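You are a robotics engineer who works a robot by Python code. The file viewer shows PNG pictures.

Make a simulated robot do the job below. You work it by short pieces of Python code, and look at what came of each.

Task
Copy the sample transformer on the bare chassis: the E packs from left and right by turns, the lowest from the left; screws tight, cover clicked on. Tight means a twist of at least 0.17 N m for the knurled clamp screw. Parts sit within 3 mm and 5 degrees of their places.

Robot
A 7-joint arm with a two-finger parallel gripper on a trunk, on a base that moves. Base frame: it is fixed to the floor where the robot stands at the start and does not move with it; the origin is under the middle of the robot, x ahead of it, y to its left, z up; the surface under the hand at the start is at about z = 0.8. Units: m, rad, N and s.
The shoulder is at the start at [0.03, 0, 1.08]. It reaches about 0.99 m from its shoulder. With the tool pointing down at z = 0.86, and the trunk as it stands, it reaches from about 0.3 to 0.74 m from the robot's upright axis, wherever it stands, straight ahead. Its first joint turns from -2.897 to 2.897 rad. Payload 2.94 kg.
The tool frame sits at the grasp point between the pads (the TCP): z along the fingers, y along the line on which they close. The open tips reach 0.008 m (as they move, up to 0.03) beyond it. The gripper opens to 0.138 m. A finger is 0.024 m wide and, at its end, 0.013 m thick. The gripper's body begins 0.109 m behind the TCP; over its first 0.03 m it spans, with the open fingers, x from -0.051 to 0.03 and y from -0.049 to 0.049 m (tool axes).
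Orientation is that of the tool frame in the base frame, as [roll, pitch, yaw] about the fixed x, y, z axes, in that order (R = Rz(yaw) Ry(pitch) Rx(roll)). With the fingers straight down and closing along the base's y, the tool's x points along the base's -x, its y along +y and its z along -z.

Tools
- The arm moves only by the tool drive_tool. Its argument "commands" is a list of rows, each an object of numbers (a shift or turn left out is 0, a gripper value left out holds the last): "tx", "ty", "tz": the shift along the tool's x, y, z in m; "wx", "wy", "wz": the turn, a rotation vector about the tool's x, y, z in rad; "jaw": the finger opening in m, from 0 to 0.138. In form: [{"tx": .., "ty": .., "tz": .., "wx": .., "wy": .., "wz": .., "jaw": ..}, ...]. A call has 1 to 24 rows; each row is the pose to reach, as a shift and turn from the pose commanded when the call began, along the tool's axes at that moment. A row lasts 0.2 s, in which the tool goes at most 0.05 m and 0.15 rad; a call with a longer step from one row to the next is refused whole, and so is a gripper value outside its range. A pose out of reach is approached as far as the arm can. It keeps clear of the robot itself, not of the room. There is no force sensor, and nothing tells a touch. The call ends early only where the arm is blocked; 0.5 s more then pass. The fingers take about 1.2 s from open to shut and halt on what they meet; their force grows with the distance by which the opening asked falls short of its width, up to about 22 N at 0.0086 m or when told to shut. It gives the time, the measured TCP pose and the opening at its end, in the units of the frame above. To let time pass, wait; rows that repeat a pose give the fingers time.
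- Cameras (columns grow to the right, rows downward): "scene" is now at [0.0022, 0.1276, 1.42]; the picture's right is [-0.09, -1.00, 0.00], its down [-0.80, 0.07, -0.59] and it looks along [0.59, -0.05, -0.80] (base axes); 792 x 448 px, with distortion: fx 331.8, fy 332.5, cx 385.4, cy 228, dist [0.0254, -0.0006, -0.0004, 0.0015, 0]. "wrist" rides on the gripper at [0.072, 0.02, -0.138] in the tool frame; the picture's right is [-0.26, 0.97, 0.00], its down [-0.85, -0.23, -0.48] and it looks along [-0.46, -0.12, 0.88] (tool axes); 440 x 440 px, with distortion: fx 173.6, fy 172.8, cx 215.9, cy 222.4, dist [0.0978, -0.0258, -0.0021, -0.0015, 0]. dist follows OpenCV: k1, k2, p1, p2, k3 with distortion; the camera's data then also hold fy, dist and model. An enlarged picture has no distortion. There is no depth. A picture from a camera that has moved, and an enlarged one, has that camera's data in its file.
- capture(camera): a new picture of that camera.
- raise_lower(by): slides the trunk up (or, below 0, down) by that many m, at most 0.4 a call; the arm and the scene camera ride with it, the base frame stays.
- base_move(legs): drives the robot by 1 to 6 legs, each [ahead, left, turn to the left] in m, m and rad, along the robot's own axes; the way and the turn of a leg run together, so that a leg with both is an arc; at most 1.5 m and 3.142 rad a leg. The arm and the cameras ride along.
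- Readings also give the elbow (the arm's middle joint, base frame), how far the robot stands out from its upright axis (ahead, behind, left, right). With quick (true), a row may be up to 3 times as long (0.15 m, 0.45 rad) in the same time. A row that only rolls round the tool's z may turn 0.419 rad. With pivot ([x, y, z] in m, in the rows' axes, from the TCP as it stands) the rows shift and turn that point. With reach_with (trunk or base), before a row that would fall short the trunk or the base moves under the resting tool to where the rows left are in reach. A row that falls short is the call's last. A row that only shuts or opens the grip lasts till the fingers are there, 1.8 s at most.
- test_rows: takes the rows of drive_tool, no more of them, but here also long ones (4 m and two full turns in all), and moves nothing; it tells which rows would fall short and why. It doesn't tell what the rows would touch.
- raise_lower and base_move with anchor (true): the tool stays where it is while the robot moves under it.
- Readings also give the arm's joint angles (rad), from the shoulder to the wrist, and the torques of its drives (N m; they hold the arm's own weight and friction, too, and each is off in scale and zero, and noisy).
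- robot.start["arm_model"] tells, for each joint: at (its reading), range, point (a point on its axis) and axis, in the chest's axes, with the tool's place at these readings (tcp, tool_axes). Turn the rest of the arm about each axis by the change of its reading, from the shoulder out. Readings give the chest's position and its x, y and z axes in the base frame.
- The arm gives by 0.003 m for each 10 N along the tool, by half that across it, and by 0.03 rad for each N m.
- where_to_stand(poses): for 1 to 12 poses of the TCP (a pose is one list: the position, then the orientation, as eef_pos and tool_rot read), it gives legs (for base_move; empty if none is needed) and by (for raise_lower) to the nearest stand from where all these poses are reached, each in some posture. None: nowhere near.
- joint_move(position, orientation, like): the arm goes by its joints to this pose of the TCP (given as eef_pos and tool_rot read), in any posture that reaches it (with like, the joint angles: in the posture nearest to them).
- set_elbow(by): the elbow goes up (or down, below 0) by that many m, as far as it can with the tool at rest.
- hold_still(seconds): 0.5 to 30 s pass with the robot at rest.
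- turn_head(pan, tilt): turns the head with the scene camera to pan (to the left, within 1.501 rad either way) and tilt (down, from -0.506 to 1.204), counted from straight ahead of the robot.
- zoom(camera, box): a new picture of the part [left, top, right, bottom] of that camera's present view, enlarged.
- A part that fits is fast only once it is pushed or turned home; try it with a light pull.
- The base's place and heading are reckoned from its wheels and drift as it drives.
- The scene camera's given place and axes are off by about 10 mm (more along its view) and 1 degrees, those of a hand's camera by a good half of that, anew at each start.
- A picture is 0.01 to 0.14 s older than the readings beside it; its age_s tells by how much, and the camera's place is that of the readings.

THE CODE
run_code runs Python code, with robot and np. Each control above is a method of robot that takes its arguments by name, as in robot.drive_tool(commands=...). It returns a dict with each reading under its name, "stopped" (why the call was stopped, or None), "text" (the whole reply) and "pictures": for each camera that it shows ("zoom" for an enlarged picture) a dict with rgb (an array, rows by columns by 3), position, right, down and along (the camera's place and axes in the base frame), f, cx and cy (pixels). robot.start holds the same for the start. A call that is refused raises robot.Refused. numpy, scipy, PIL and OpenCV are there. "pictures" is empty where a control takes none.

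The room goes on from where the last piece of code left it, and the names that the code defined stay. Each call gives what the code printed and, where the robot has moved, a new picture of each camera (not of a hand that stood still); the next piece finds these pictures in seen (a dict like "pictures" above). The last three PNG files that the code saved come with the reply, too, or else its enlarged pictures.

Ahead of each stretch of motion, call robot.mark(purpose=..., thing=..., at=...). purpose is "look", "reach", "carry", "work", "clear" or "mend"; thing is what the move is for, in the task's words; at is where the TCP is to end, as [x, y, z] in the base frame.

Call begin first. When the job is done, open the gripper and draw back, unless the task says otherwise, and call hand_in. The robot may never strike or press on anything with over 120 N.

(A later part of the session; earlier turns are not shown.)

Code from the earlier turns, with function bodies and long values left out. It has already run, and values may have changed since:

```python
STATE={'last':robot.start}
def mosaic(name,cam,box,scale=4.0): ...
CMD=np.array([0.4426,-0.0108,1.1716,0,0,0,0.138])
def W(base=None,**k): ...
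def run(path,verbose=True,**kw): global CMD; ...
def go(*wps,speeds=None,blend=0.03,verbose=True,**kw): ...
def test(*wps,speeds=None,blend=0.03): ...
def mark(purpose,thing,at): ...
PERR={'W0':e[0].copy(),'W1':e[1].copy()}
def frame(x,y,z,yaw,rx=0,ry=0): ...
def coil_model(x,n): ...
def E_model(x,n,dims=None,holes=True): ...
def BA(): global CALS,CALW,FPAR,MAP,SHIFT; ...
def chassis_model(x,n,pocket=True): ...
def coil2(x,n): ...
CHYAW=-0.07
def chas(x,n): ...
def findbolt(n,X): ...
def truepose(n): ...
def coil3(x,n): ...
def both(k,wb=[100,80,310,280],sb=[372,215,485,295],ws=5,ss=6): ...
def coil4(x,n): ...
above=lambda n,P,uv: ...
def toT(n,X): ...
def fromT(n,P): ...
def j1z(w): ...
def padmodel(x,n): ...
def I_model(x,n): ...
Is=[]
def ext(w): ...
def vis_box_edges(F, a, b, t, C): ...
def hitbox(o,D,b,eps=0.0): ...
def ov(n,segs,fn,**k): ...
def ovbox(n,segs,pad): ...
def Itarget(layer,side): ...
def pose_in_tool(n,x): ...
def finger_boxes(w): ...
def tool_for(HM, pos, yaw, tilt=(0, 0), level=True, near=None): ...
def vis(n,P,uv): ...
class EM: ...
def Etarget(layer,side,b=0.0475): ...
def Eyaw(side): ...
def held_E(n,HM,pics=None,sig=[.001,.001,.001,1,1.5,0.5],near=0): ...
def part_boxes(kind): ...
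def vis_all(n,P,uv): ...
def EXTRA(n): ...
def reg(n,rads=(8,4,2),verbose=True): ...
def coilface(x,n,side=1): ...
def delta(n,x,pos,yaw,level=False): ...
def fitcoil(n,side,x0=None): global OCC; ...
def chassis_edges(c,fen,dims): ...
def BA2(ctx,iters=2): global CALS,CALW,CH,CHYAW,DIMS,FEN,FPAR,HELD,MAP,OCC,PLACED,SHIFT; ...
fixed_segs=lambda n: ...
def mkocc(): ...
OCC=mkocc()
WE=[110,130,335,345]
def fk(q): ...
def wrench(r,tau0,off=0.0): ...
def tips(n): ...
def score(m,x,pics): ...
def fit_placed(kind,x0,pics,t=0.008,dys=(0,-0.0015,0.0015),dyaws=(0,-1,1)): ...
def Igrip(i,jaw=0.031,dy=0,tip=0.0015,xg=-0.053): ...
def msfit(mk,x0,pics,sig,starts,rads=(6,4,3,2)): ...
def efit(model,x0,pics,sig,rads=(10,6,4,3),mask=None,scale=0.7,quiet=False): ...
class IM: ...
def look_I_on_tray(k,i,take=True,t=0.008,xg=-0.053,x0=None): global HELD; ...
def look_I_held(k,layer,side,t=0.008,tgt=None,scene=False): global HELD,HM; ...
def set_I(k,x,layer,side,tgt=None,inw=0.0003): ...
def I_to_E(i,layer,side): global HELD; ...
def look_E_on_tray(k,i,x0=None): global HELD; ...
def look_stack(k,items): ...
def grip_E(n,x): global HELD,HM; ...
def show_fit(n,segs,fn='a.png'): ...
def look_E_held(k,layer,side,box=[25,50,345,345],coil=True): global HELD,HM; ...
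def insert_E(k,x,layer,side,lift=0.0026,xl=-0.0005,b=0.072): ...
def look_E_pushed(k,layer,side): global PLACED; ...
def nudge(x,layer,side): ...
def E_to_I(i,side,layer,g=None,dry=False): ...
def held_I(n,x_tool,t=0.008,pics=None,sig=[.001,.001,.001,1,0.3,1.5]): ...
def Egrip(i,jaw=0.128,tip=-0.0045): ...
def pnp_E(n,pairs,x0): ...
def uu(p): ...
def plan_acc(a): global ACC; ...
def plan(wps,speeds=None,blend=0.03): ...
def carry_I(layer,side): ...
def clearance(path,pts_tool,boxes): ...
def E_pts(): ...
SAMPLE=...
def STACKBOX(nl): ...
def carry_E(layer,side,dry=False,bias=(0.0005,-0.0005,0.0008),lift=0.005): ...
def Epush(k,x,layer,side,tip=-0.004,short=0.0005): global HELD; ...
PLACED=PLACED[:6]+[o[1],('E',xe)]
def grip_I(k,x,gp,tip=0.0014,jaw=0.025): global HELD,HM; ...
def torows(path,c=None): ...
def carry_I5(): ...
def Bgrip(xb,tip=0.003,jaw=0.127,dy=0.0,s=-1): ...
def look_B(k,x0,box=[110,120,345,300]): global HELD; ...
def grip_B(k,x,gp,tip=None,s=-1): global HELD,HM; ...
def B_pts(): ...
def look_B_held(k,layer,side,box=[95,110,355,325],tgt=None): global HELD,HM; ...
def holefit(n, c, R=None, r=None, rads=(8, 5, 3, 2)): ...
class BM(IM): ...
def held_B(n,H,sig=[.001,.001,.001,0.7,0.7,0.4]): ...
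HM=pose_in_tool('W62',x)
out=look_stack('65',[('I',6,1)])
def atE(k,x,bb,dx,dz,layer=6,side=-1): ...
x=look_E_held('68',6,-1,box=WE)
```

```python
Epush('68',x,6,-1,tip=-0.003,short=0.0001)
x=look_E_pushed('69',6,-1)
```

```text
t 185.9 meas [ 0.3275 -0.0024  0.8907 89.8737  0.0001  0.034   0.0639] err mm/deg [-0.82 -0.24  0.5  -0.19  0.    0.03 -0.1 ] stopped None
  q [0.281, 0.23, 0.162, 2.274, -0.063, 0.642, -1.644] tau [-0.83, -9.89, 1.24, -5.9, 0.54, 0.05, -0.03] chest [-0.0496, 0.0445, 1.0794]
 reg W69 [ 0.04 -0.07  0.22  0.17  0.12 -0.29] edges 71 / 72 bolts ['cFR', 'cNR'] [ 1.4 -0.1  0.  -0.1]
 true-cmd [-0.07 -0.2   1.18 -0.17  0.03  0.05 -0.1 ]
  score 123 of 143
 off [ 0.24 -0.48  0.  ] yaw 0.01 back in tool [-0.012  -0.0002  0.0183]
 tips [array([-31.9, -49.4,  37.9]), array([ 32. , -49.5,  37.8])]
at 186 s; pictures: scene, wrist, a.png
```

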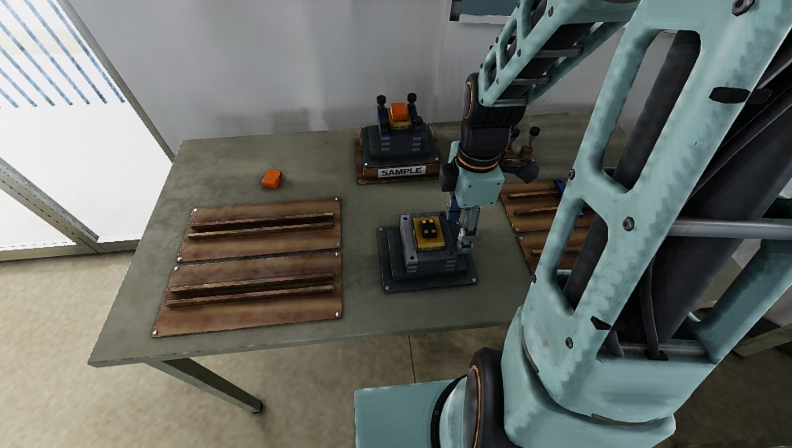

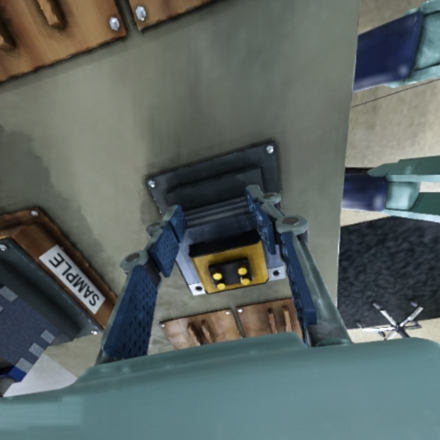

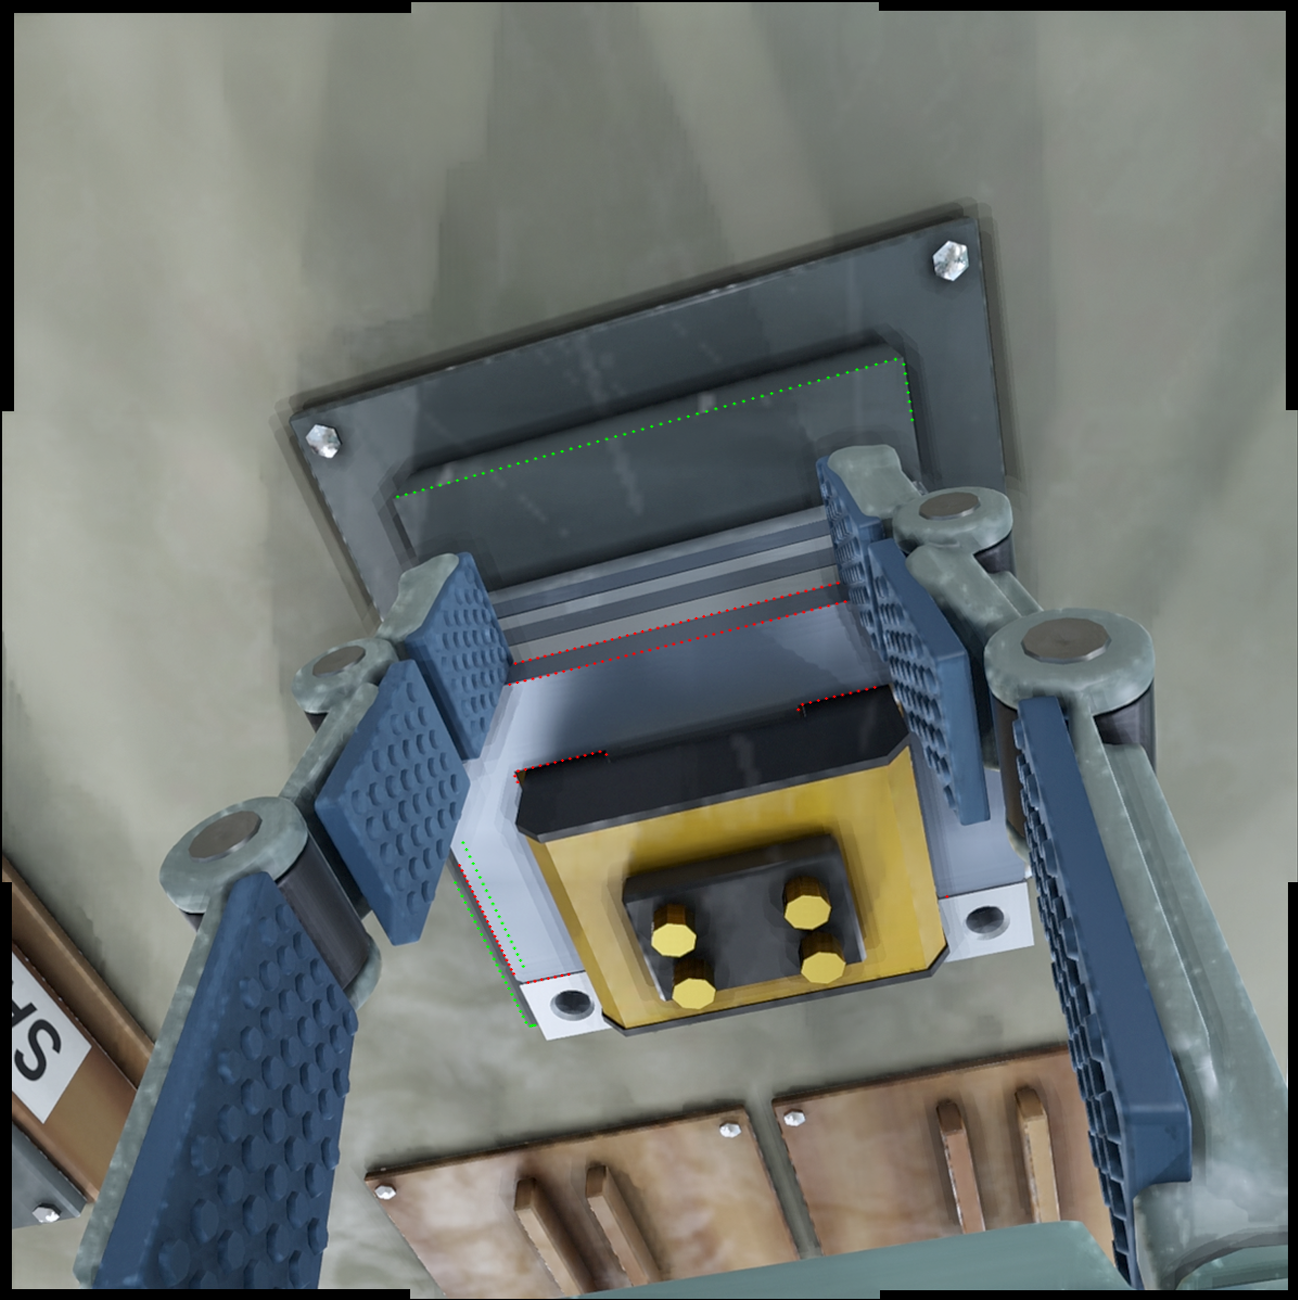

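```python
PLACED.append(('E',x));LAYERS=6
Is[6]=np.array([0.438,-0.2973,0.825,0.1,0,0]);Is[7]=np.array([0.4215,-0.3580,0.8253,-6.62,0,0])
g=Bgrip(Is[6],tip=0.0018,s=1)-np.array([-0.0005,-0.0006,0.0006,0,0,0,0])
wps=[W(dy=-0.008,dz=0.001),W(dy=-0.05,dz=0.006),W(g,dz=0.04),g];sp=[0.015,0.04,0.047,0.018];bl=[0.004,0.025,0.022]
p=plan(wps,sp,bl);i=np.argmax(p[:,1]<-0.02);p[:i,6]=0.064;p[i:,6]=0.127
test(*wps,speeds=sp,blend=bl)
mark('reach','clamp bar (right)',g);run(p)
x,gp=look_B('70',Is[6])
out=look_stack('70',[('E',6,-1),('I',6,1)])
```

```text
12 rows: every row is in reach
t 188.7 meas [ 0.4387 -0.298   0.8366 89.9884  0.1719  0.0339  0.1266] err mm/deg [ 0.2  -1.3   0.48 -0.11  0.17  0.03 -0.4 ] stopped None
  q [0.667, 0.798, 0.037, 1.468, -0.031, 0.881, -2.192] tau [-0.79, -21.33, 0.06, -7.36, 0.0, -0.02, 0.09] chest [-0.0491, 0.0452, 1.0802]
 reg W70 [-0.81 -0.39 -0.25 -0.14 -0.01  0.43] edges 0 / 0 bolts ['i3', 'i5'] [ 0.6 -0.1 -0.  -0.3]
 true-cmd [-0.43 -1.52  0.98 -0.1   0.18  0.07 -0.4 ]
  fit [('W70', 297, 273, 0.23)]
 centre of underside in tool mm [-0.94  0.09 20.11] tips above underside 2.19 yaw -0.02 vs map [-0.04  0.08 -0.  ]
 reg S70 [ 0.13  0.04  0.05  0.01 -0.01 -0.07] edges 233 / 248 bolts ['cFL', 'cFR', 'cNL', 'cNR'] [-0.1 -0.2 -0.   0.3  0.2  0.1 -0.1  0.7]
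  score 155 of 257
  E 6 [0.17 0.05 0.  ] 179.92
  score 196 of 248
  I 6 [ 0.3  -0.56  0.  ] -0.05
at 189 s; pictures: scene, wrist, a.png, b.png
```

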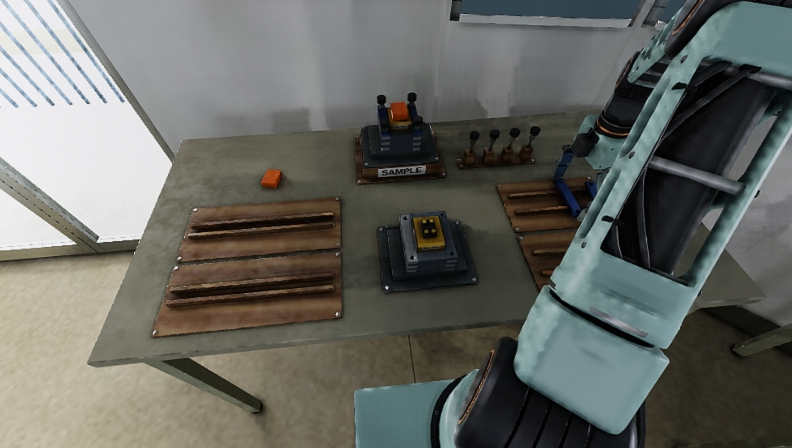

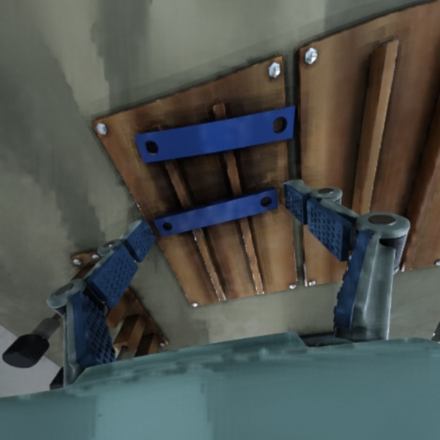

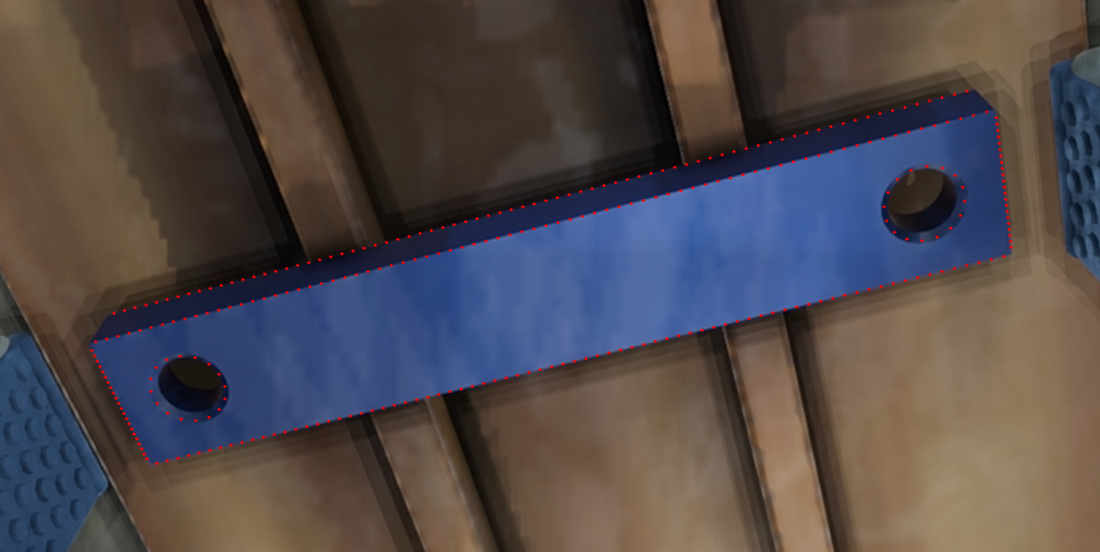

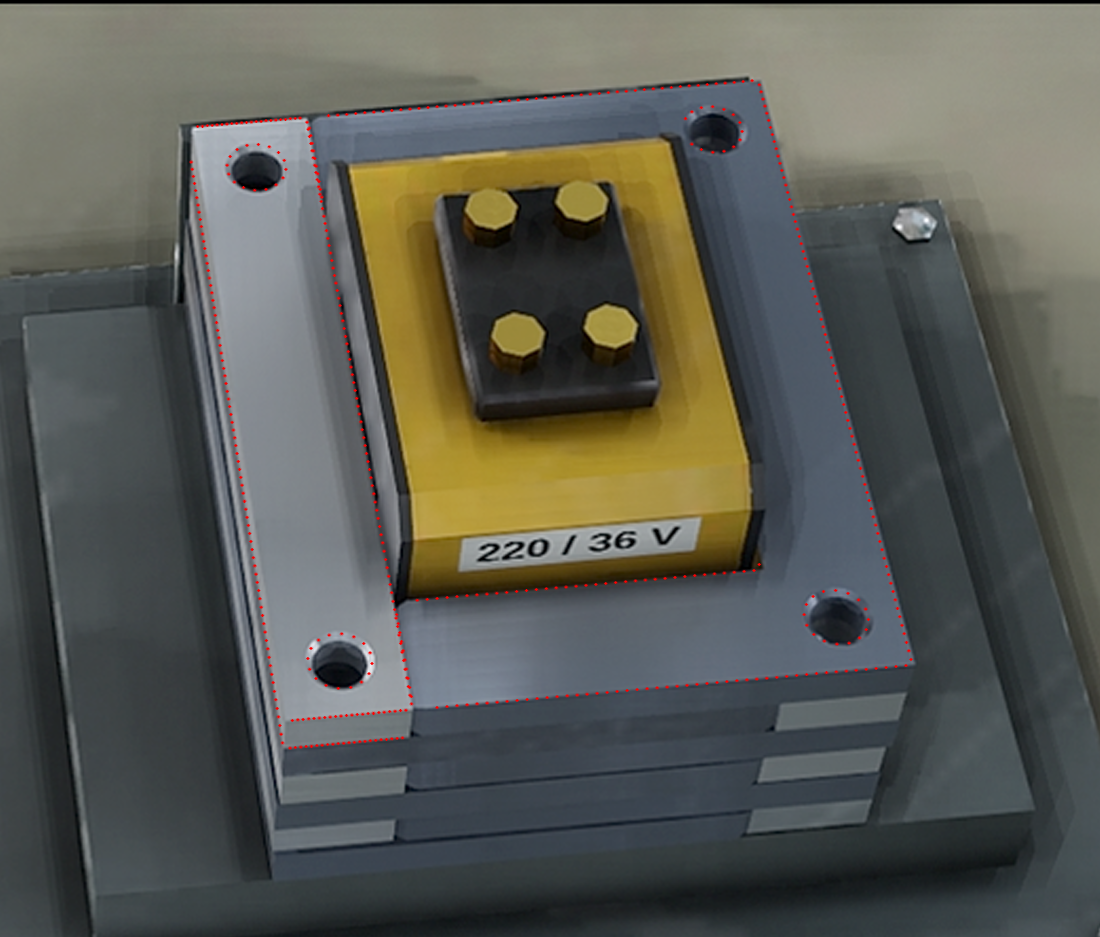

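```python
grip_B('70',x,gp,tip=None,s=1);print(HM)
t1=tool_for(HM,Itarget(7,-1),CHYAW,level=False,near=90);hv=W(t1,dy=-0.004,dz=0.004);print(t1)
wps=[W(dz=0.035),W(hv,dx=0.008,dy=-0.05,dz=0.012),W(hv,dy=-0.012,dz=0.004),hv];sp=[0.016,0.035,0.02,0.012];bl=[0.018,0.03,0.008]
p=plan(wps,sp,bl);cl=clearance(p[:-4],B_pts(),OCC+SAMPLE+[STACKBOX(6)]);print(len(p),cl);assert cl[0]>0.012
mark('carry','clamp bar (right)',t1);run(p)
if STATE['last']['gripper_width']<0.11: raise RuntimeError('lost')
x=look_B_held('71',7,-1)
```

```text
t 189.2 meas [ 0.4386 -0.298   0.8367 89.9884  0.1146  0.0912  0.1141] err mm/deg [ 0.1  -1.3   0.58 -0.11  0.11  0.09 19.1 ] stopped None
  q [0.667, 0.798, 0.035, 1.468, -0.033, 0.881, -2.192] tau [-0.77, -20.22, 0.09, -7.82, 0.02, 0.15, 0.1] chest [-0.0491, 0.0452, 1.0802]
[[-0.     -1.      0.     -0.001 ]
 [-1.     -0.      0.      0.    ]
 [-0.     -0.     -1.      0.0121]
 [ 0.      0.      0.      1.    ]]
[ 0.3282  0.0187  0.8931 89.9629  0.      0.      0.095 ]
14 (np.float64(0.0654), 9.666666666666666, 6)
t 192.4 meas [ 0.3286  0.0143  0.8979 89.9884  0.1146  0.0912  0.1141] err mm/deg [ 0.38 -0.37  0.75  0.03  0.11  0.09 19.1 ] stopped None
  q [0.251, 0.206, 0.178, 2.274, -0.056, 0.668, -1.606] tau [-0.02, -10.87, 0.44, -6.68, 0.14, 0.0, 0.0] chest [-0.0491, 0.0452, 1.0802]
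 reg W71 [-1.2  -0.38  1.1  -0.28  0.45  0.07] edges 99 / 99 bolts ['cFR', 'cNR', 'eFR', 'eFR2', 'eNR', 'eNR2'] [ 0.5  0.3  0.2 -0.1 -0.3  0.1  0.4 -0.5  0.3 -0.4  0.   0. ]
 true-cmd [-0.16 -0.01  1.73  0.04  0.15  0.15 19.1 ]
  score 265 of 295
 off [-0.   -3.86  5.59] yaw 0.18 tilt [0.4  0.32]
 in tool [-1.08 -0.19 12.26]
 tips [array([-57.3, -32.4,  56. ]), array([ 56.8, -32.4,  55.7])]
at 192 s; pictures: scene, wrist, a.png
```

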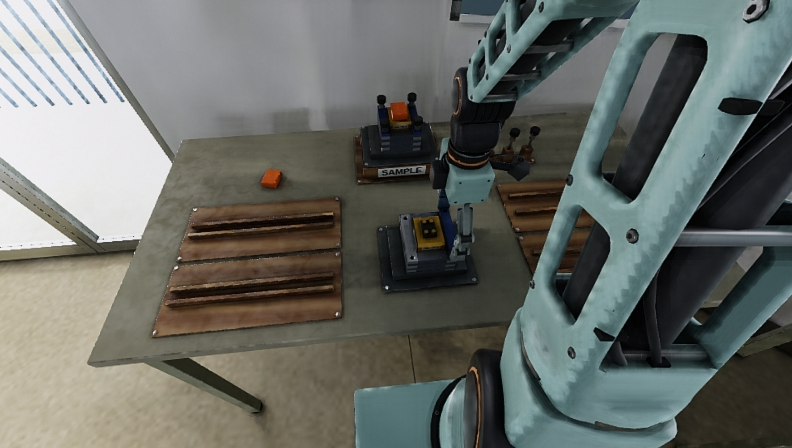

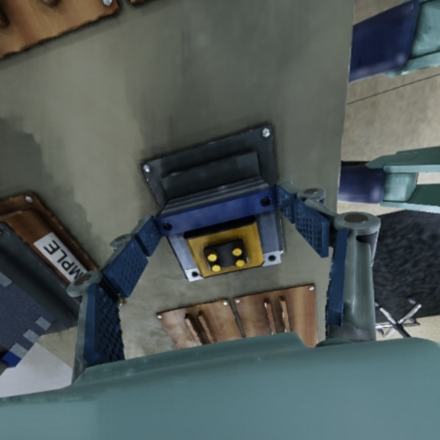

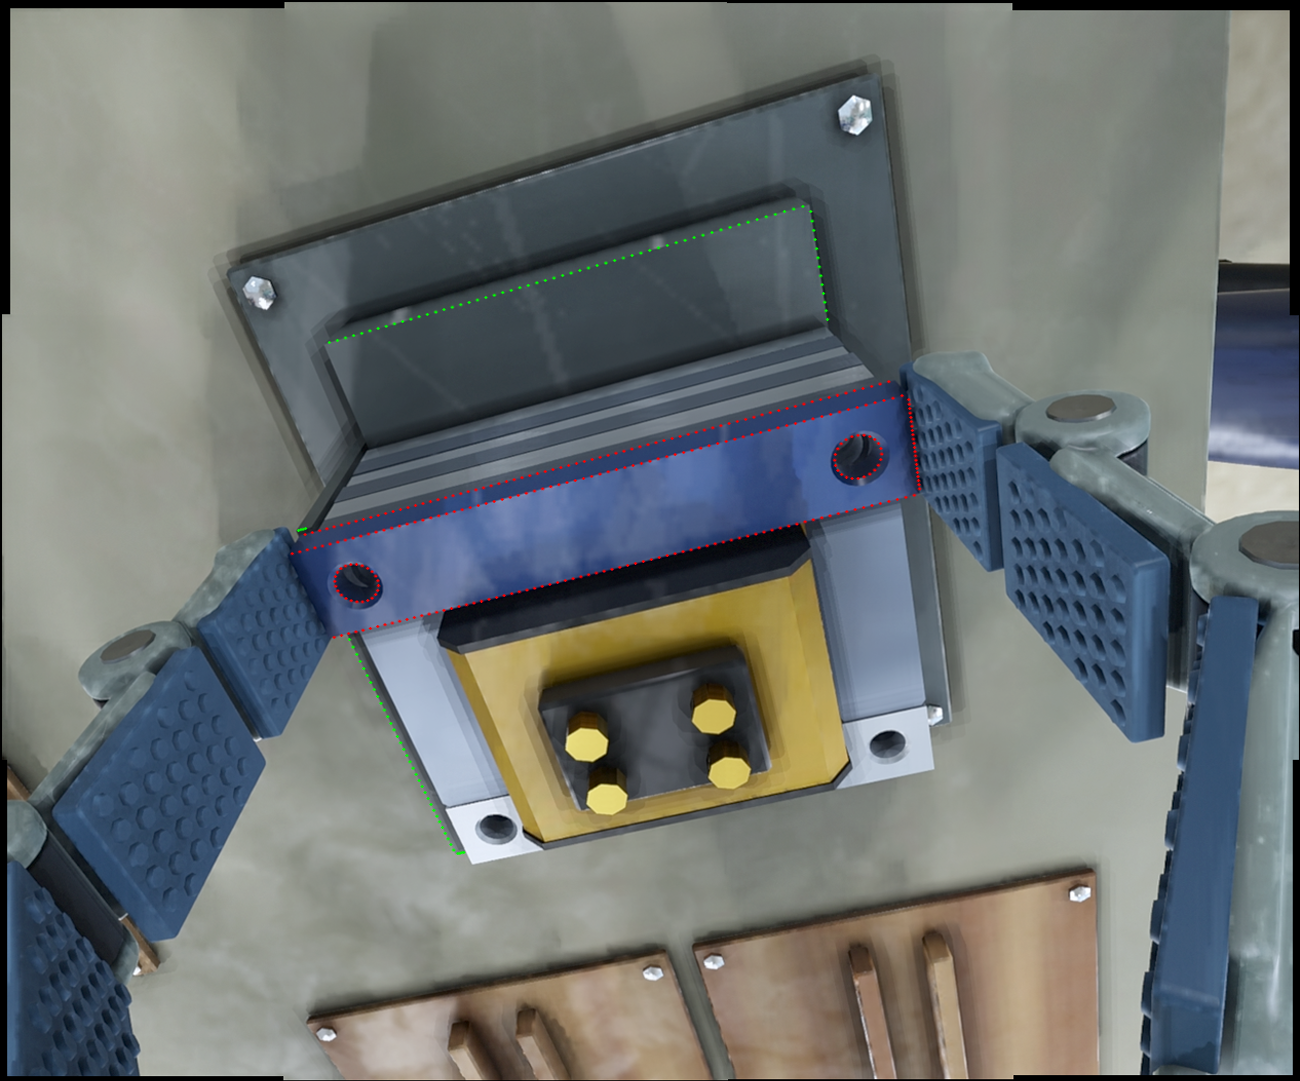

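```python
set_I('71',x,7,-1,tgt=Itarget(7,-1)+[0.0002,-0.0001,-0.0002],inw=0)
x=look_B_held('72',7,-1)
```

```text
t 193.1 meas [ 0.3288  0.0184  0.8925 90.103   0.1144  0.0915  0.1141] err mm/deg [ 0.42 -0.07  1.14  0.32  0.11  0.09 19.1 ] stopped None
  q [0.241, 0.223, 0.178, 2.276, -0.061, 0.653, -1.59] tau [-0.34, -9.97, 0.85, -6.26, 0.28, -0.02, 0.01] chest [-0.0493, 0.0451, 1.0803]
 reg W72 [ 0.03 -0.18  0.04 -0.24  0.73 -0.3 ] edges 102 / 102 bolts ['cFR', 'cNR', 'eFR', 'eFR2', 'eNR', 'eNR2'] [ 0.4  0.4  0.2  0.1 -0.3 -0.4  0.3 -0.7  0.4 -0.3  0.2  0.5]
 true-cmd [ 0.36 -0.48  1.83  0.26  0.11  0.17 19.1 ]
  score 270 of 295
 off [ 0.66 -0.55 -0.03] yaw 0.23 tilt [0.26 0.37]
 in tool [-1.08 -0.17 12.2 ]
 tips [array([-56.6, -29.2,  50.3]), array([ 57.5, -29.1,  50. ])]
at 193 s; pictures: scene, wrist, a.png
```

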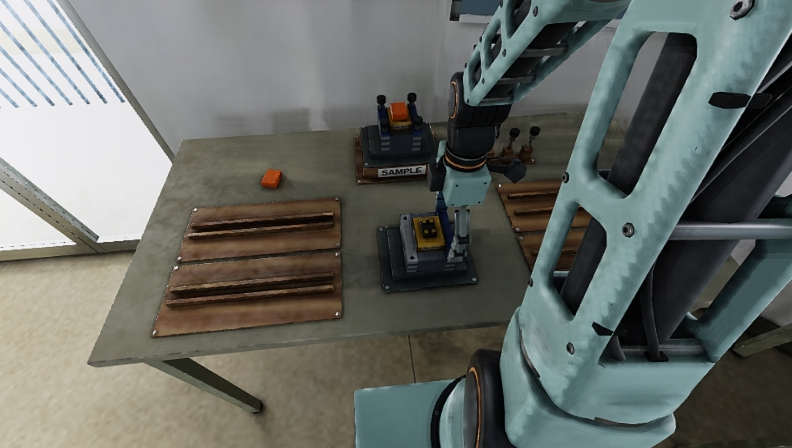

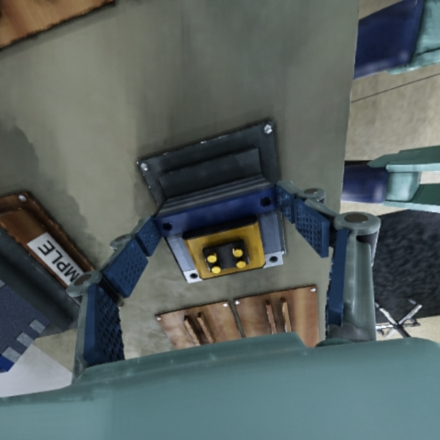

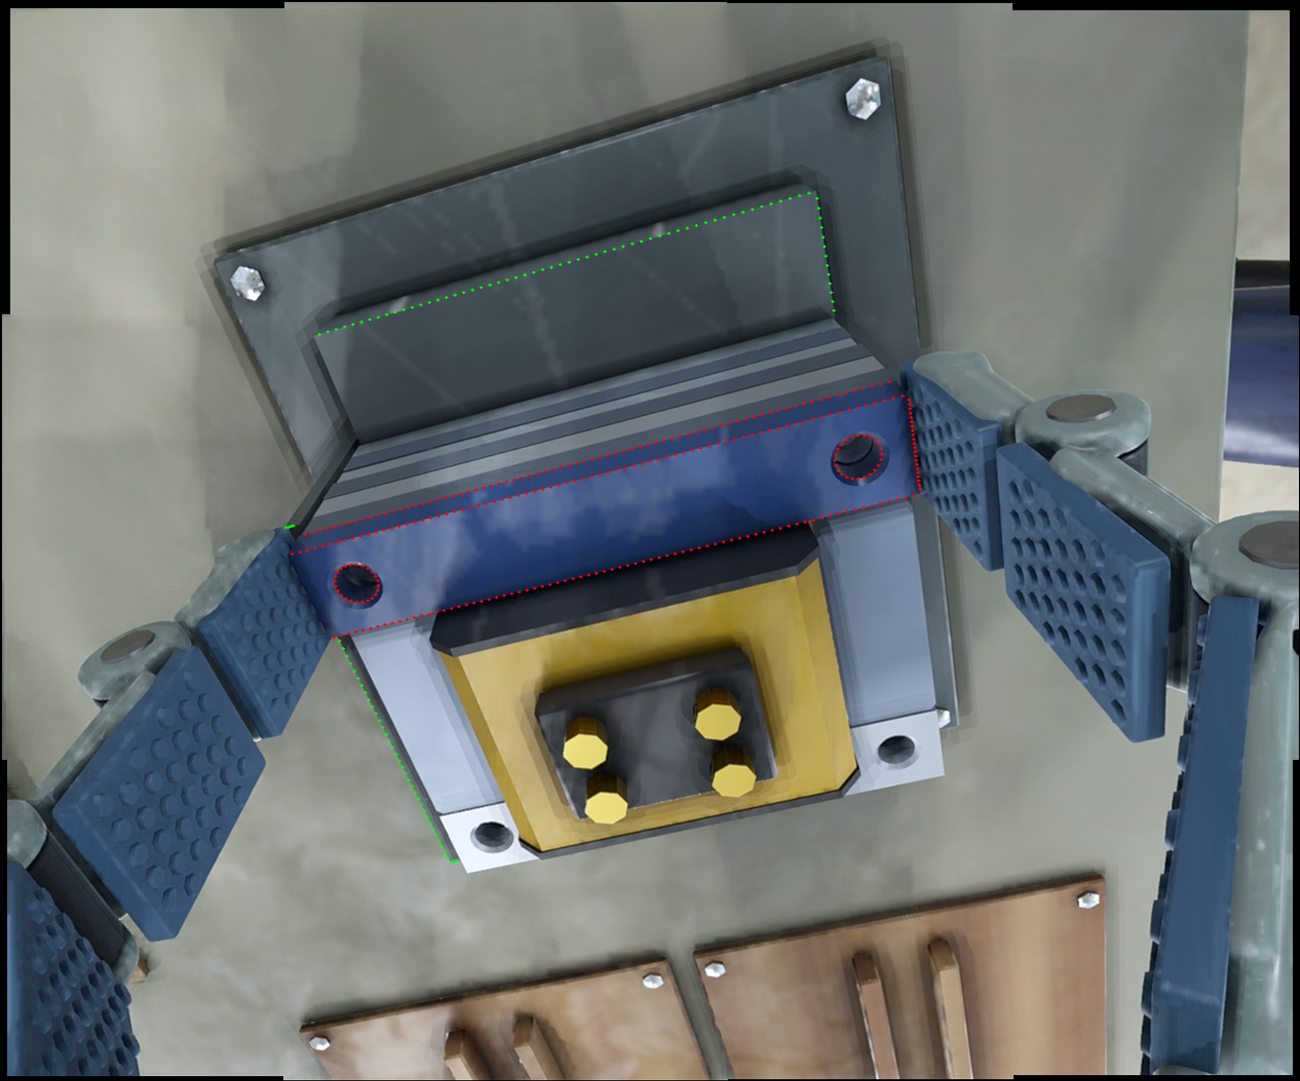

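```python
mark('clear','clamp bar (right)',W(dz=0.02));run([W(jaw=0.127)],verbose=False);HELD=None
PLACED.append(('I',np.array([x[0],x[1],Itarget(7,-1)[2],x[3],0,0])))
g=Bgrip(Is[7],tip=0.0018,s=1)-np.array([-0.0004,-0.0014,0.0009,0,0,0,0])
wps=[W(dz=0.014,dy=-0.004),W(dy=-0.06,dx=0.005,dz=0.014),W(g,dz=0.04),g];sp=[0.018,0.04,0.047,0.018];bl=[0.008,0.025,0.022]
test(*wps,speeds=sp,blend=bl)
mark('reach','clamp bar (left)',g);go(*wps,speeds=sp,blend=bl)
x,gp=look_B('73',Is[7])
out=look_stack('73',[('I',7,-1),('I',6,1)])
```

```text
14 rows: every row is in reach
t 196.9 meas [ 0.421  -0.3577  0.8358 83.2846 -0.0964  0.1609  0.1266] err mm/deg [-0.9  -1.1  -0.32 -0.1  -0.1   0.16 -0.4 ] stopped None
  q [0.735, 0.86, -0.005, 1.346, 0.002, 0.937, -2.194] tau [-0.89, -22.23, -0.12, -7.6, 0.01, -0.04, 0.1] chest [-0.0491, 0.0451, 1.0805]
 reg W73 [-0.74  0.01  0.21 -0.02  0.03  0.23] edges 0 / 0 bolts ['i2', 'i4', 'i6'] [ 0.1  0.4  0.2 -0.1  0.1 -0.3]
 true-cmd [-0.08 -1.2   0.3  -0.07 -0.08  0.18 -0.4 ]
  fit [('W73', 297, 273, 0.26)]
 centre of underside in tool mm [ 0.9   0.18 19.67] tips above underside 1.75 yaw -0.04 vs map [-0.02 -0.7  -0.55]
 reg S73 [ 0.15  0.02  0.05 -0.08  0.01  0.03] edges 213 / 229 bolts ['cFL', 'cFR', 'cNL', 'cNR'] [-0.1  0.2 -0.2  0.3  0.2  0.1 -0.1  0.4]
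  score 157 of 211
  I 7 [ 0.53 -0.36  0.  ] 0.01
  score 198 of 248
  I 6 [ 0.29 -0.57  0.  ] -0.09
at 197 s; pictures: scene, wrist, a.png, b.png
```

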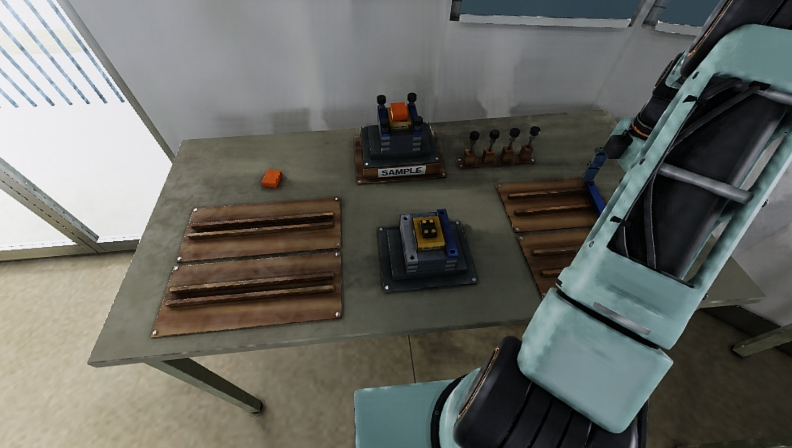

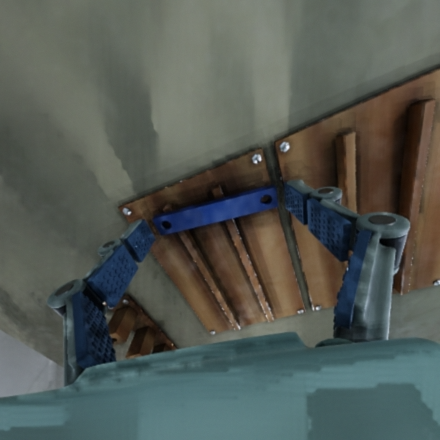

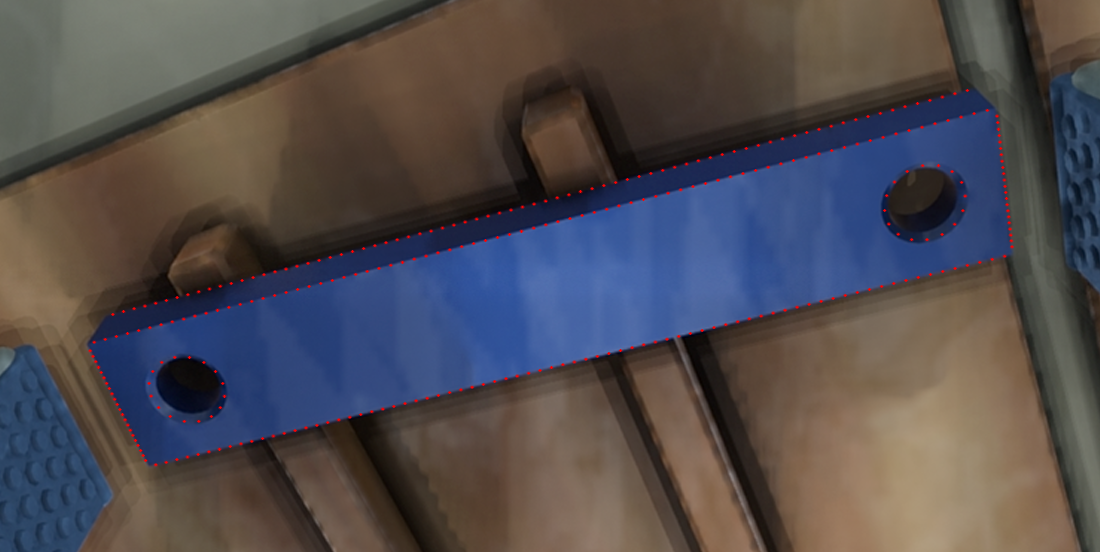

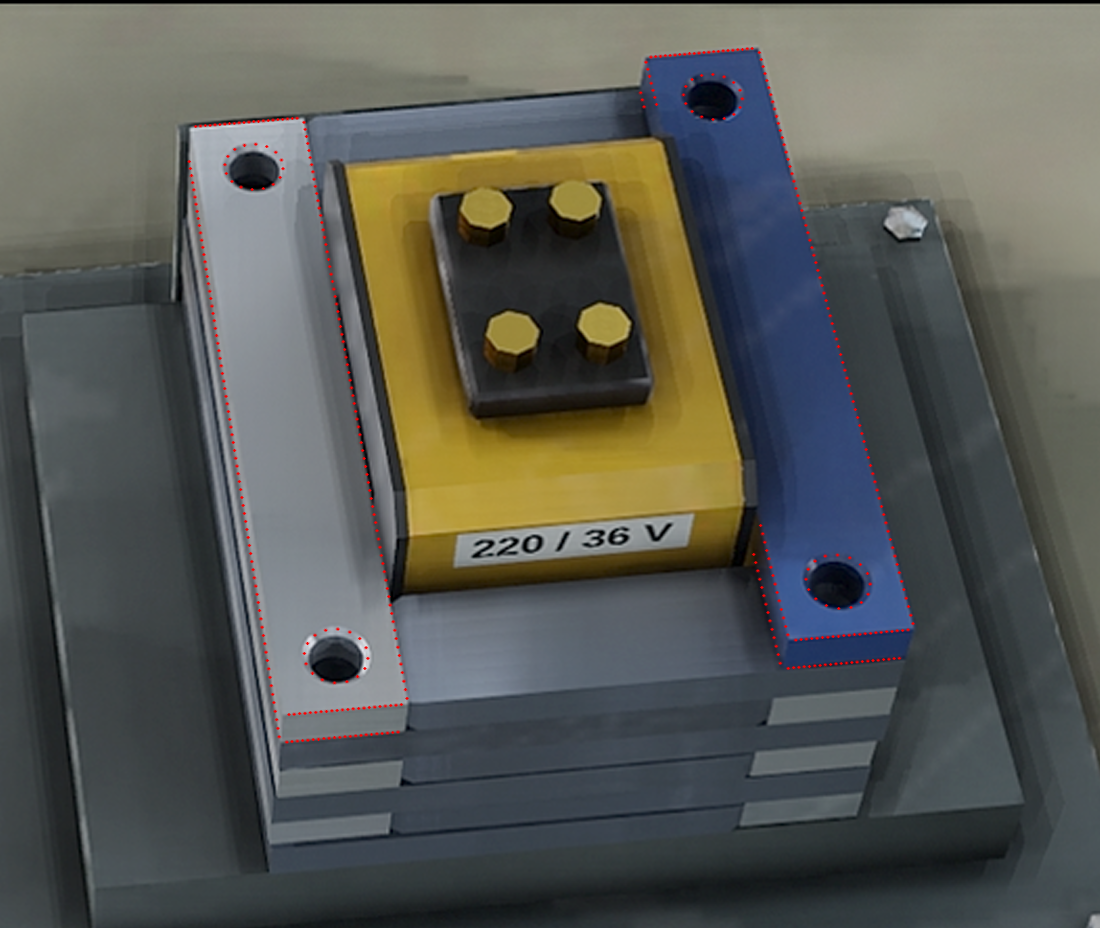

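```python
PLACED[-1]=out[0]
mosaic('S73b','scene',[445,112,550,180],6);PERR['S73b']=PERR['S73'].copy()
mosaic('S73c','scene',[245,155,300,200],6);PERR['S73c']=PERR['S73'].copy()
grip_B('73',x,gp,tip=None,s=1);print(HM)
t1=tool_for(HM,Itarget(7,1),CHYAW,level=False,near=90);hv=W(t1,dy=0.0045,dz=0.004);print(t1)
wps=[W(dz=0.04),W(hv,x=0.35,y=-0.03,z=0.942),W(hv,dy=0.012,z=0.942),W(hv,dy=0.004,dz=0.016),hv];sp=[0.016,0.038,0.032,0.02,0.012];bl=[0.018,0.04,0.018,0.008]
p=plan(wps,sp,bl);cl=clearance(p[:-3],B_pts(),OCC+SAMPLE+[STACKBOX(7)]);print(len(p),cl);assert cl[0]>0.012
mark('carry','clamp bar (left)',t1);run(p)
if STATE['last']['gripper_width']<0.11: raise RuntimeError('lost')
x=look_B_held('74',7,1,box=[95,80,355,325])
```

```text
t 197.7 meas [ 0.421  -0.3576  0.836  83.2846 -0.0964  0.1609  0.114 ] err mm/deg [-0.9  -1.   -0.12 -0.1  -0.1   0.16 19.  ] stopped None
  q [0.735, 0.86, -0.005, 1.346, 0.002, 0.937, -2.194] tau [-0.48, -21.38, -0.04, -8.06, 0.02, 0.15, 0.06] chest [-0.0491, 0.0451, 1.0805]
[[-0.     -1.      0.      0.0009]
 [-1.     -0.      0.      0.    ]
 [-0.     -0.     -1.      0.0117]
 [ 0.      0.      0.      1.    ]]
[ 0.3282  0.0965  0.8927 89.9629  0.      0.      0.095 ]
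20 (np.float64(0.0183), 15.666666666666666, 1)
t 202.0 meas [ 0.3295  0.1021  0.8965 89.7594  0.0591  0.4348  0.114 ] err mm/deg [ 1.28  1.05 -0.21 -0.2   0.06  0.43 19.  ] stopped None
  q [0.087, 0.227, 0.272, 2.258, -0.094, 0.672, -1.316] tau [-0.97, -11.8, 0.47, -6.57, -0.02, 0.07, 0.09] chest [-0.049, 0.0451, 1.0805]
 reg W74 [-0.38 -0.54  0.54 -0.25  0.19  0.62] edges 39 / 39 bolts ['eFR', 'eFR2', 'eNR', 'eNR2'] [-0.1  0.2  0.5 -0.7  0.5 -0.1  0.2  0.1]
 true-cmd [ 0.86  0.76  0.52 -0.21  0.06  0.36 19.  ]
  score 180 of 233
 off [0.9  5.22 4.23] yaw -0.09 tilt [0.67 0.34]
 in tool [ 0.96 -0.12 11.96]
 tips [array([-56.2,  54.9,  54.5]), array([57.8, 54.4, 53.8])]
at 202 s; pictures: scene, wrist, a.png
```

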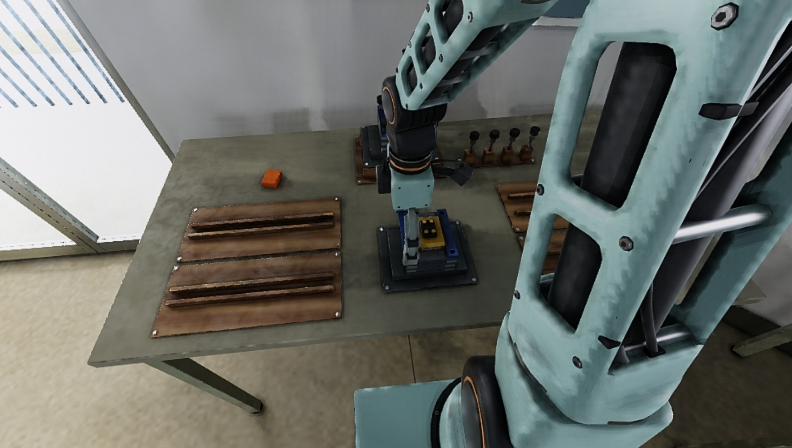

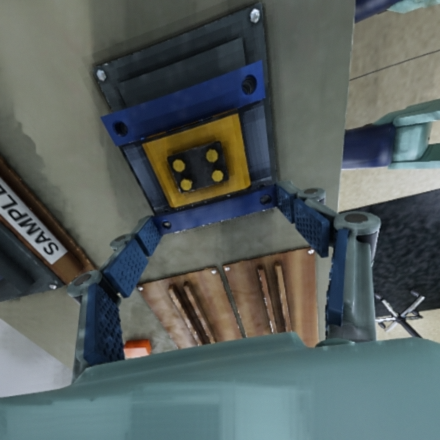

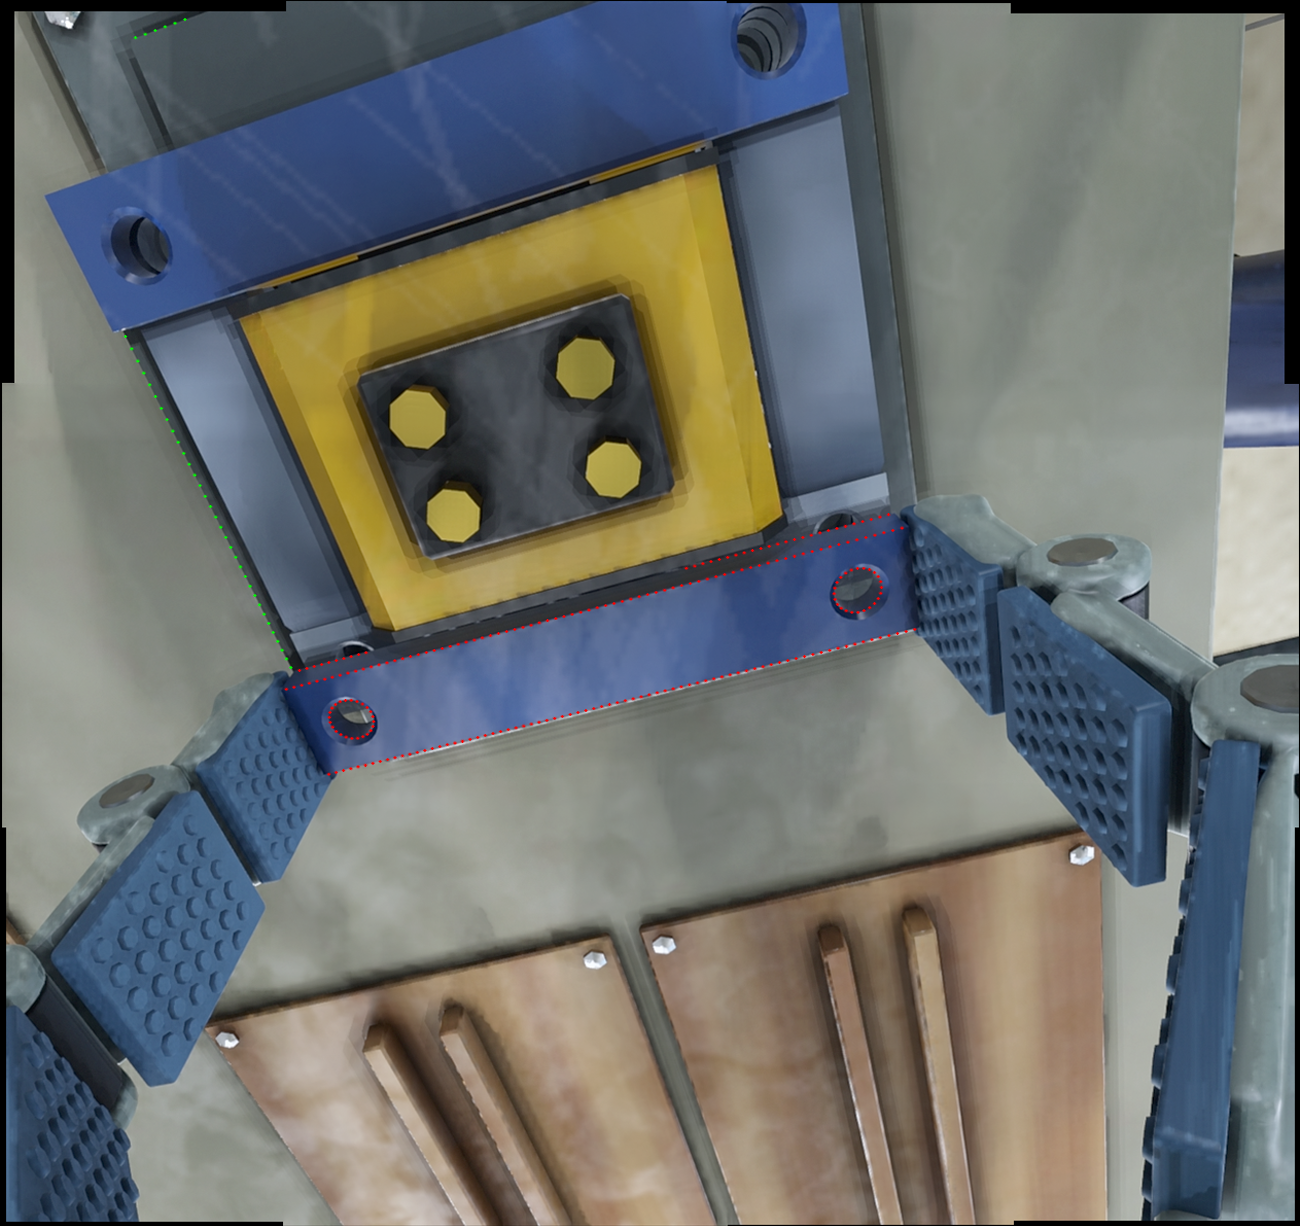

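```python
set_I('74',x,7,1,tgt=Itarget(7,1)+[0.0002,-0.0002,-0.0004],inw=0)
x=look_B_held('75',7,1,box=[80,0,355,325])
out=look_stack('75',[('I',7,1),('I',7,-1)])
```

```text
t 202.7 meas [ 0.3283  0.0956  0.8929 89.9885  0.0574  0.3204  0.114 ] err mm/deg [ 0.86 -0.04  0.82 -0.06  0.06  0.32 19.  ] stopped None
  q [0.099, 0.234, 0.265, 2.267, -0.096, 0.656, -1.333] tau [-0.17, -11.64, 0.1, -6.15, -0.21, 0.12, 0.14] chest [-0.049, 0.0453, 1.0805]
 reg W75 [-0.03 -0.23  0.02 -0.32 -0.14 -1.49] edges 94 / 94 bolts ['cFL', 'cFR', 'cNL', 'cNR', 'eFR', 'eFR2', 'eNR', 'eNR2'] [ 0.4 -0.   0.2 -0.4  0.8 -2.3  0.2  0.3 -0.6  0.1  0.2 -0.7 -0.1 -0.4 -0.2  0.2]
 true-cmd [ 1.57  0.16  1.11 -0.17  0.09  0.26 19.  ]
  score 140 of 163
 off [ 0.84 -0.68 -0.03] yaw -0.03 tilt [0.5  0.12]
 in tool [ 0.86 -0.11 12.18]
 tips [array([-56.3,  48.8,  50.3]), array([57.7, 48.6, 49.8])]
 reg S75 [ 0.08  0.03  0.12  0.06 -0.04 -0.01] edges 173 / 186 bolts ['cFL', 'cFR', 'cNL', 'cNR'] [ 0.1  0.3 -0.3  0.5  0.2  0.2 -0.3  0.5]
  score 58 of 60
  I 7 [ 1.05 -0.55  0.  ] -0.05
  score 162 of 211
  I 7 [ 0.65 -0.4   0.  ] -0.03
at 203 s; pictures: scene, wrist, a.png, b.png
```

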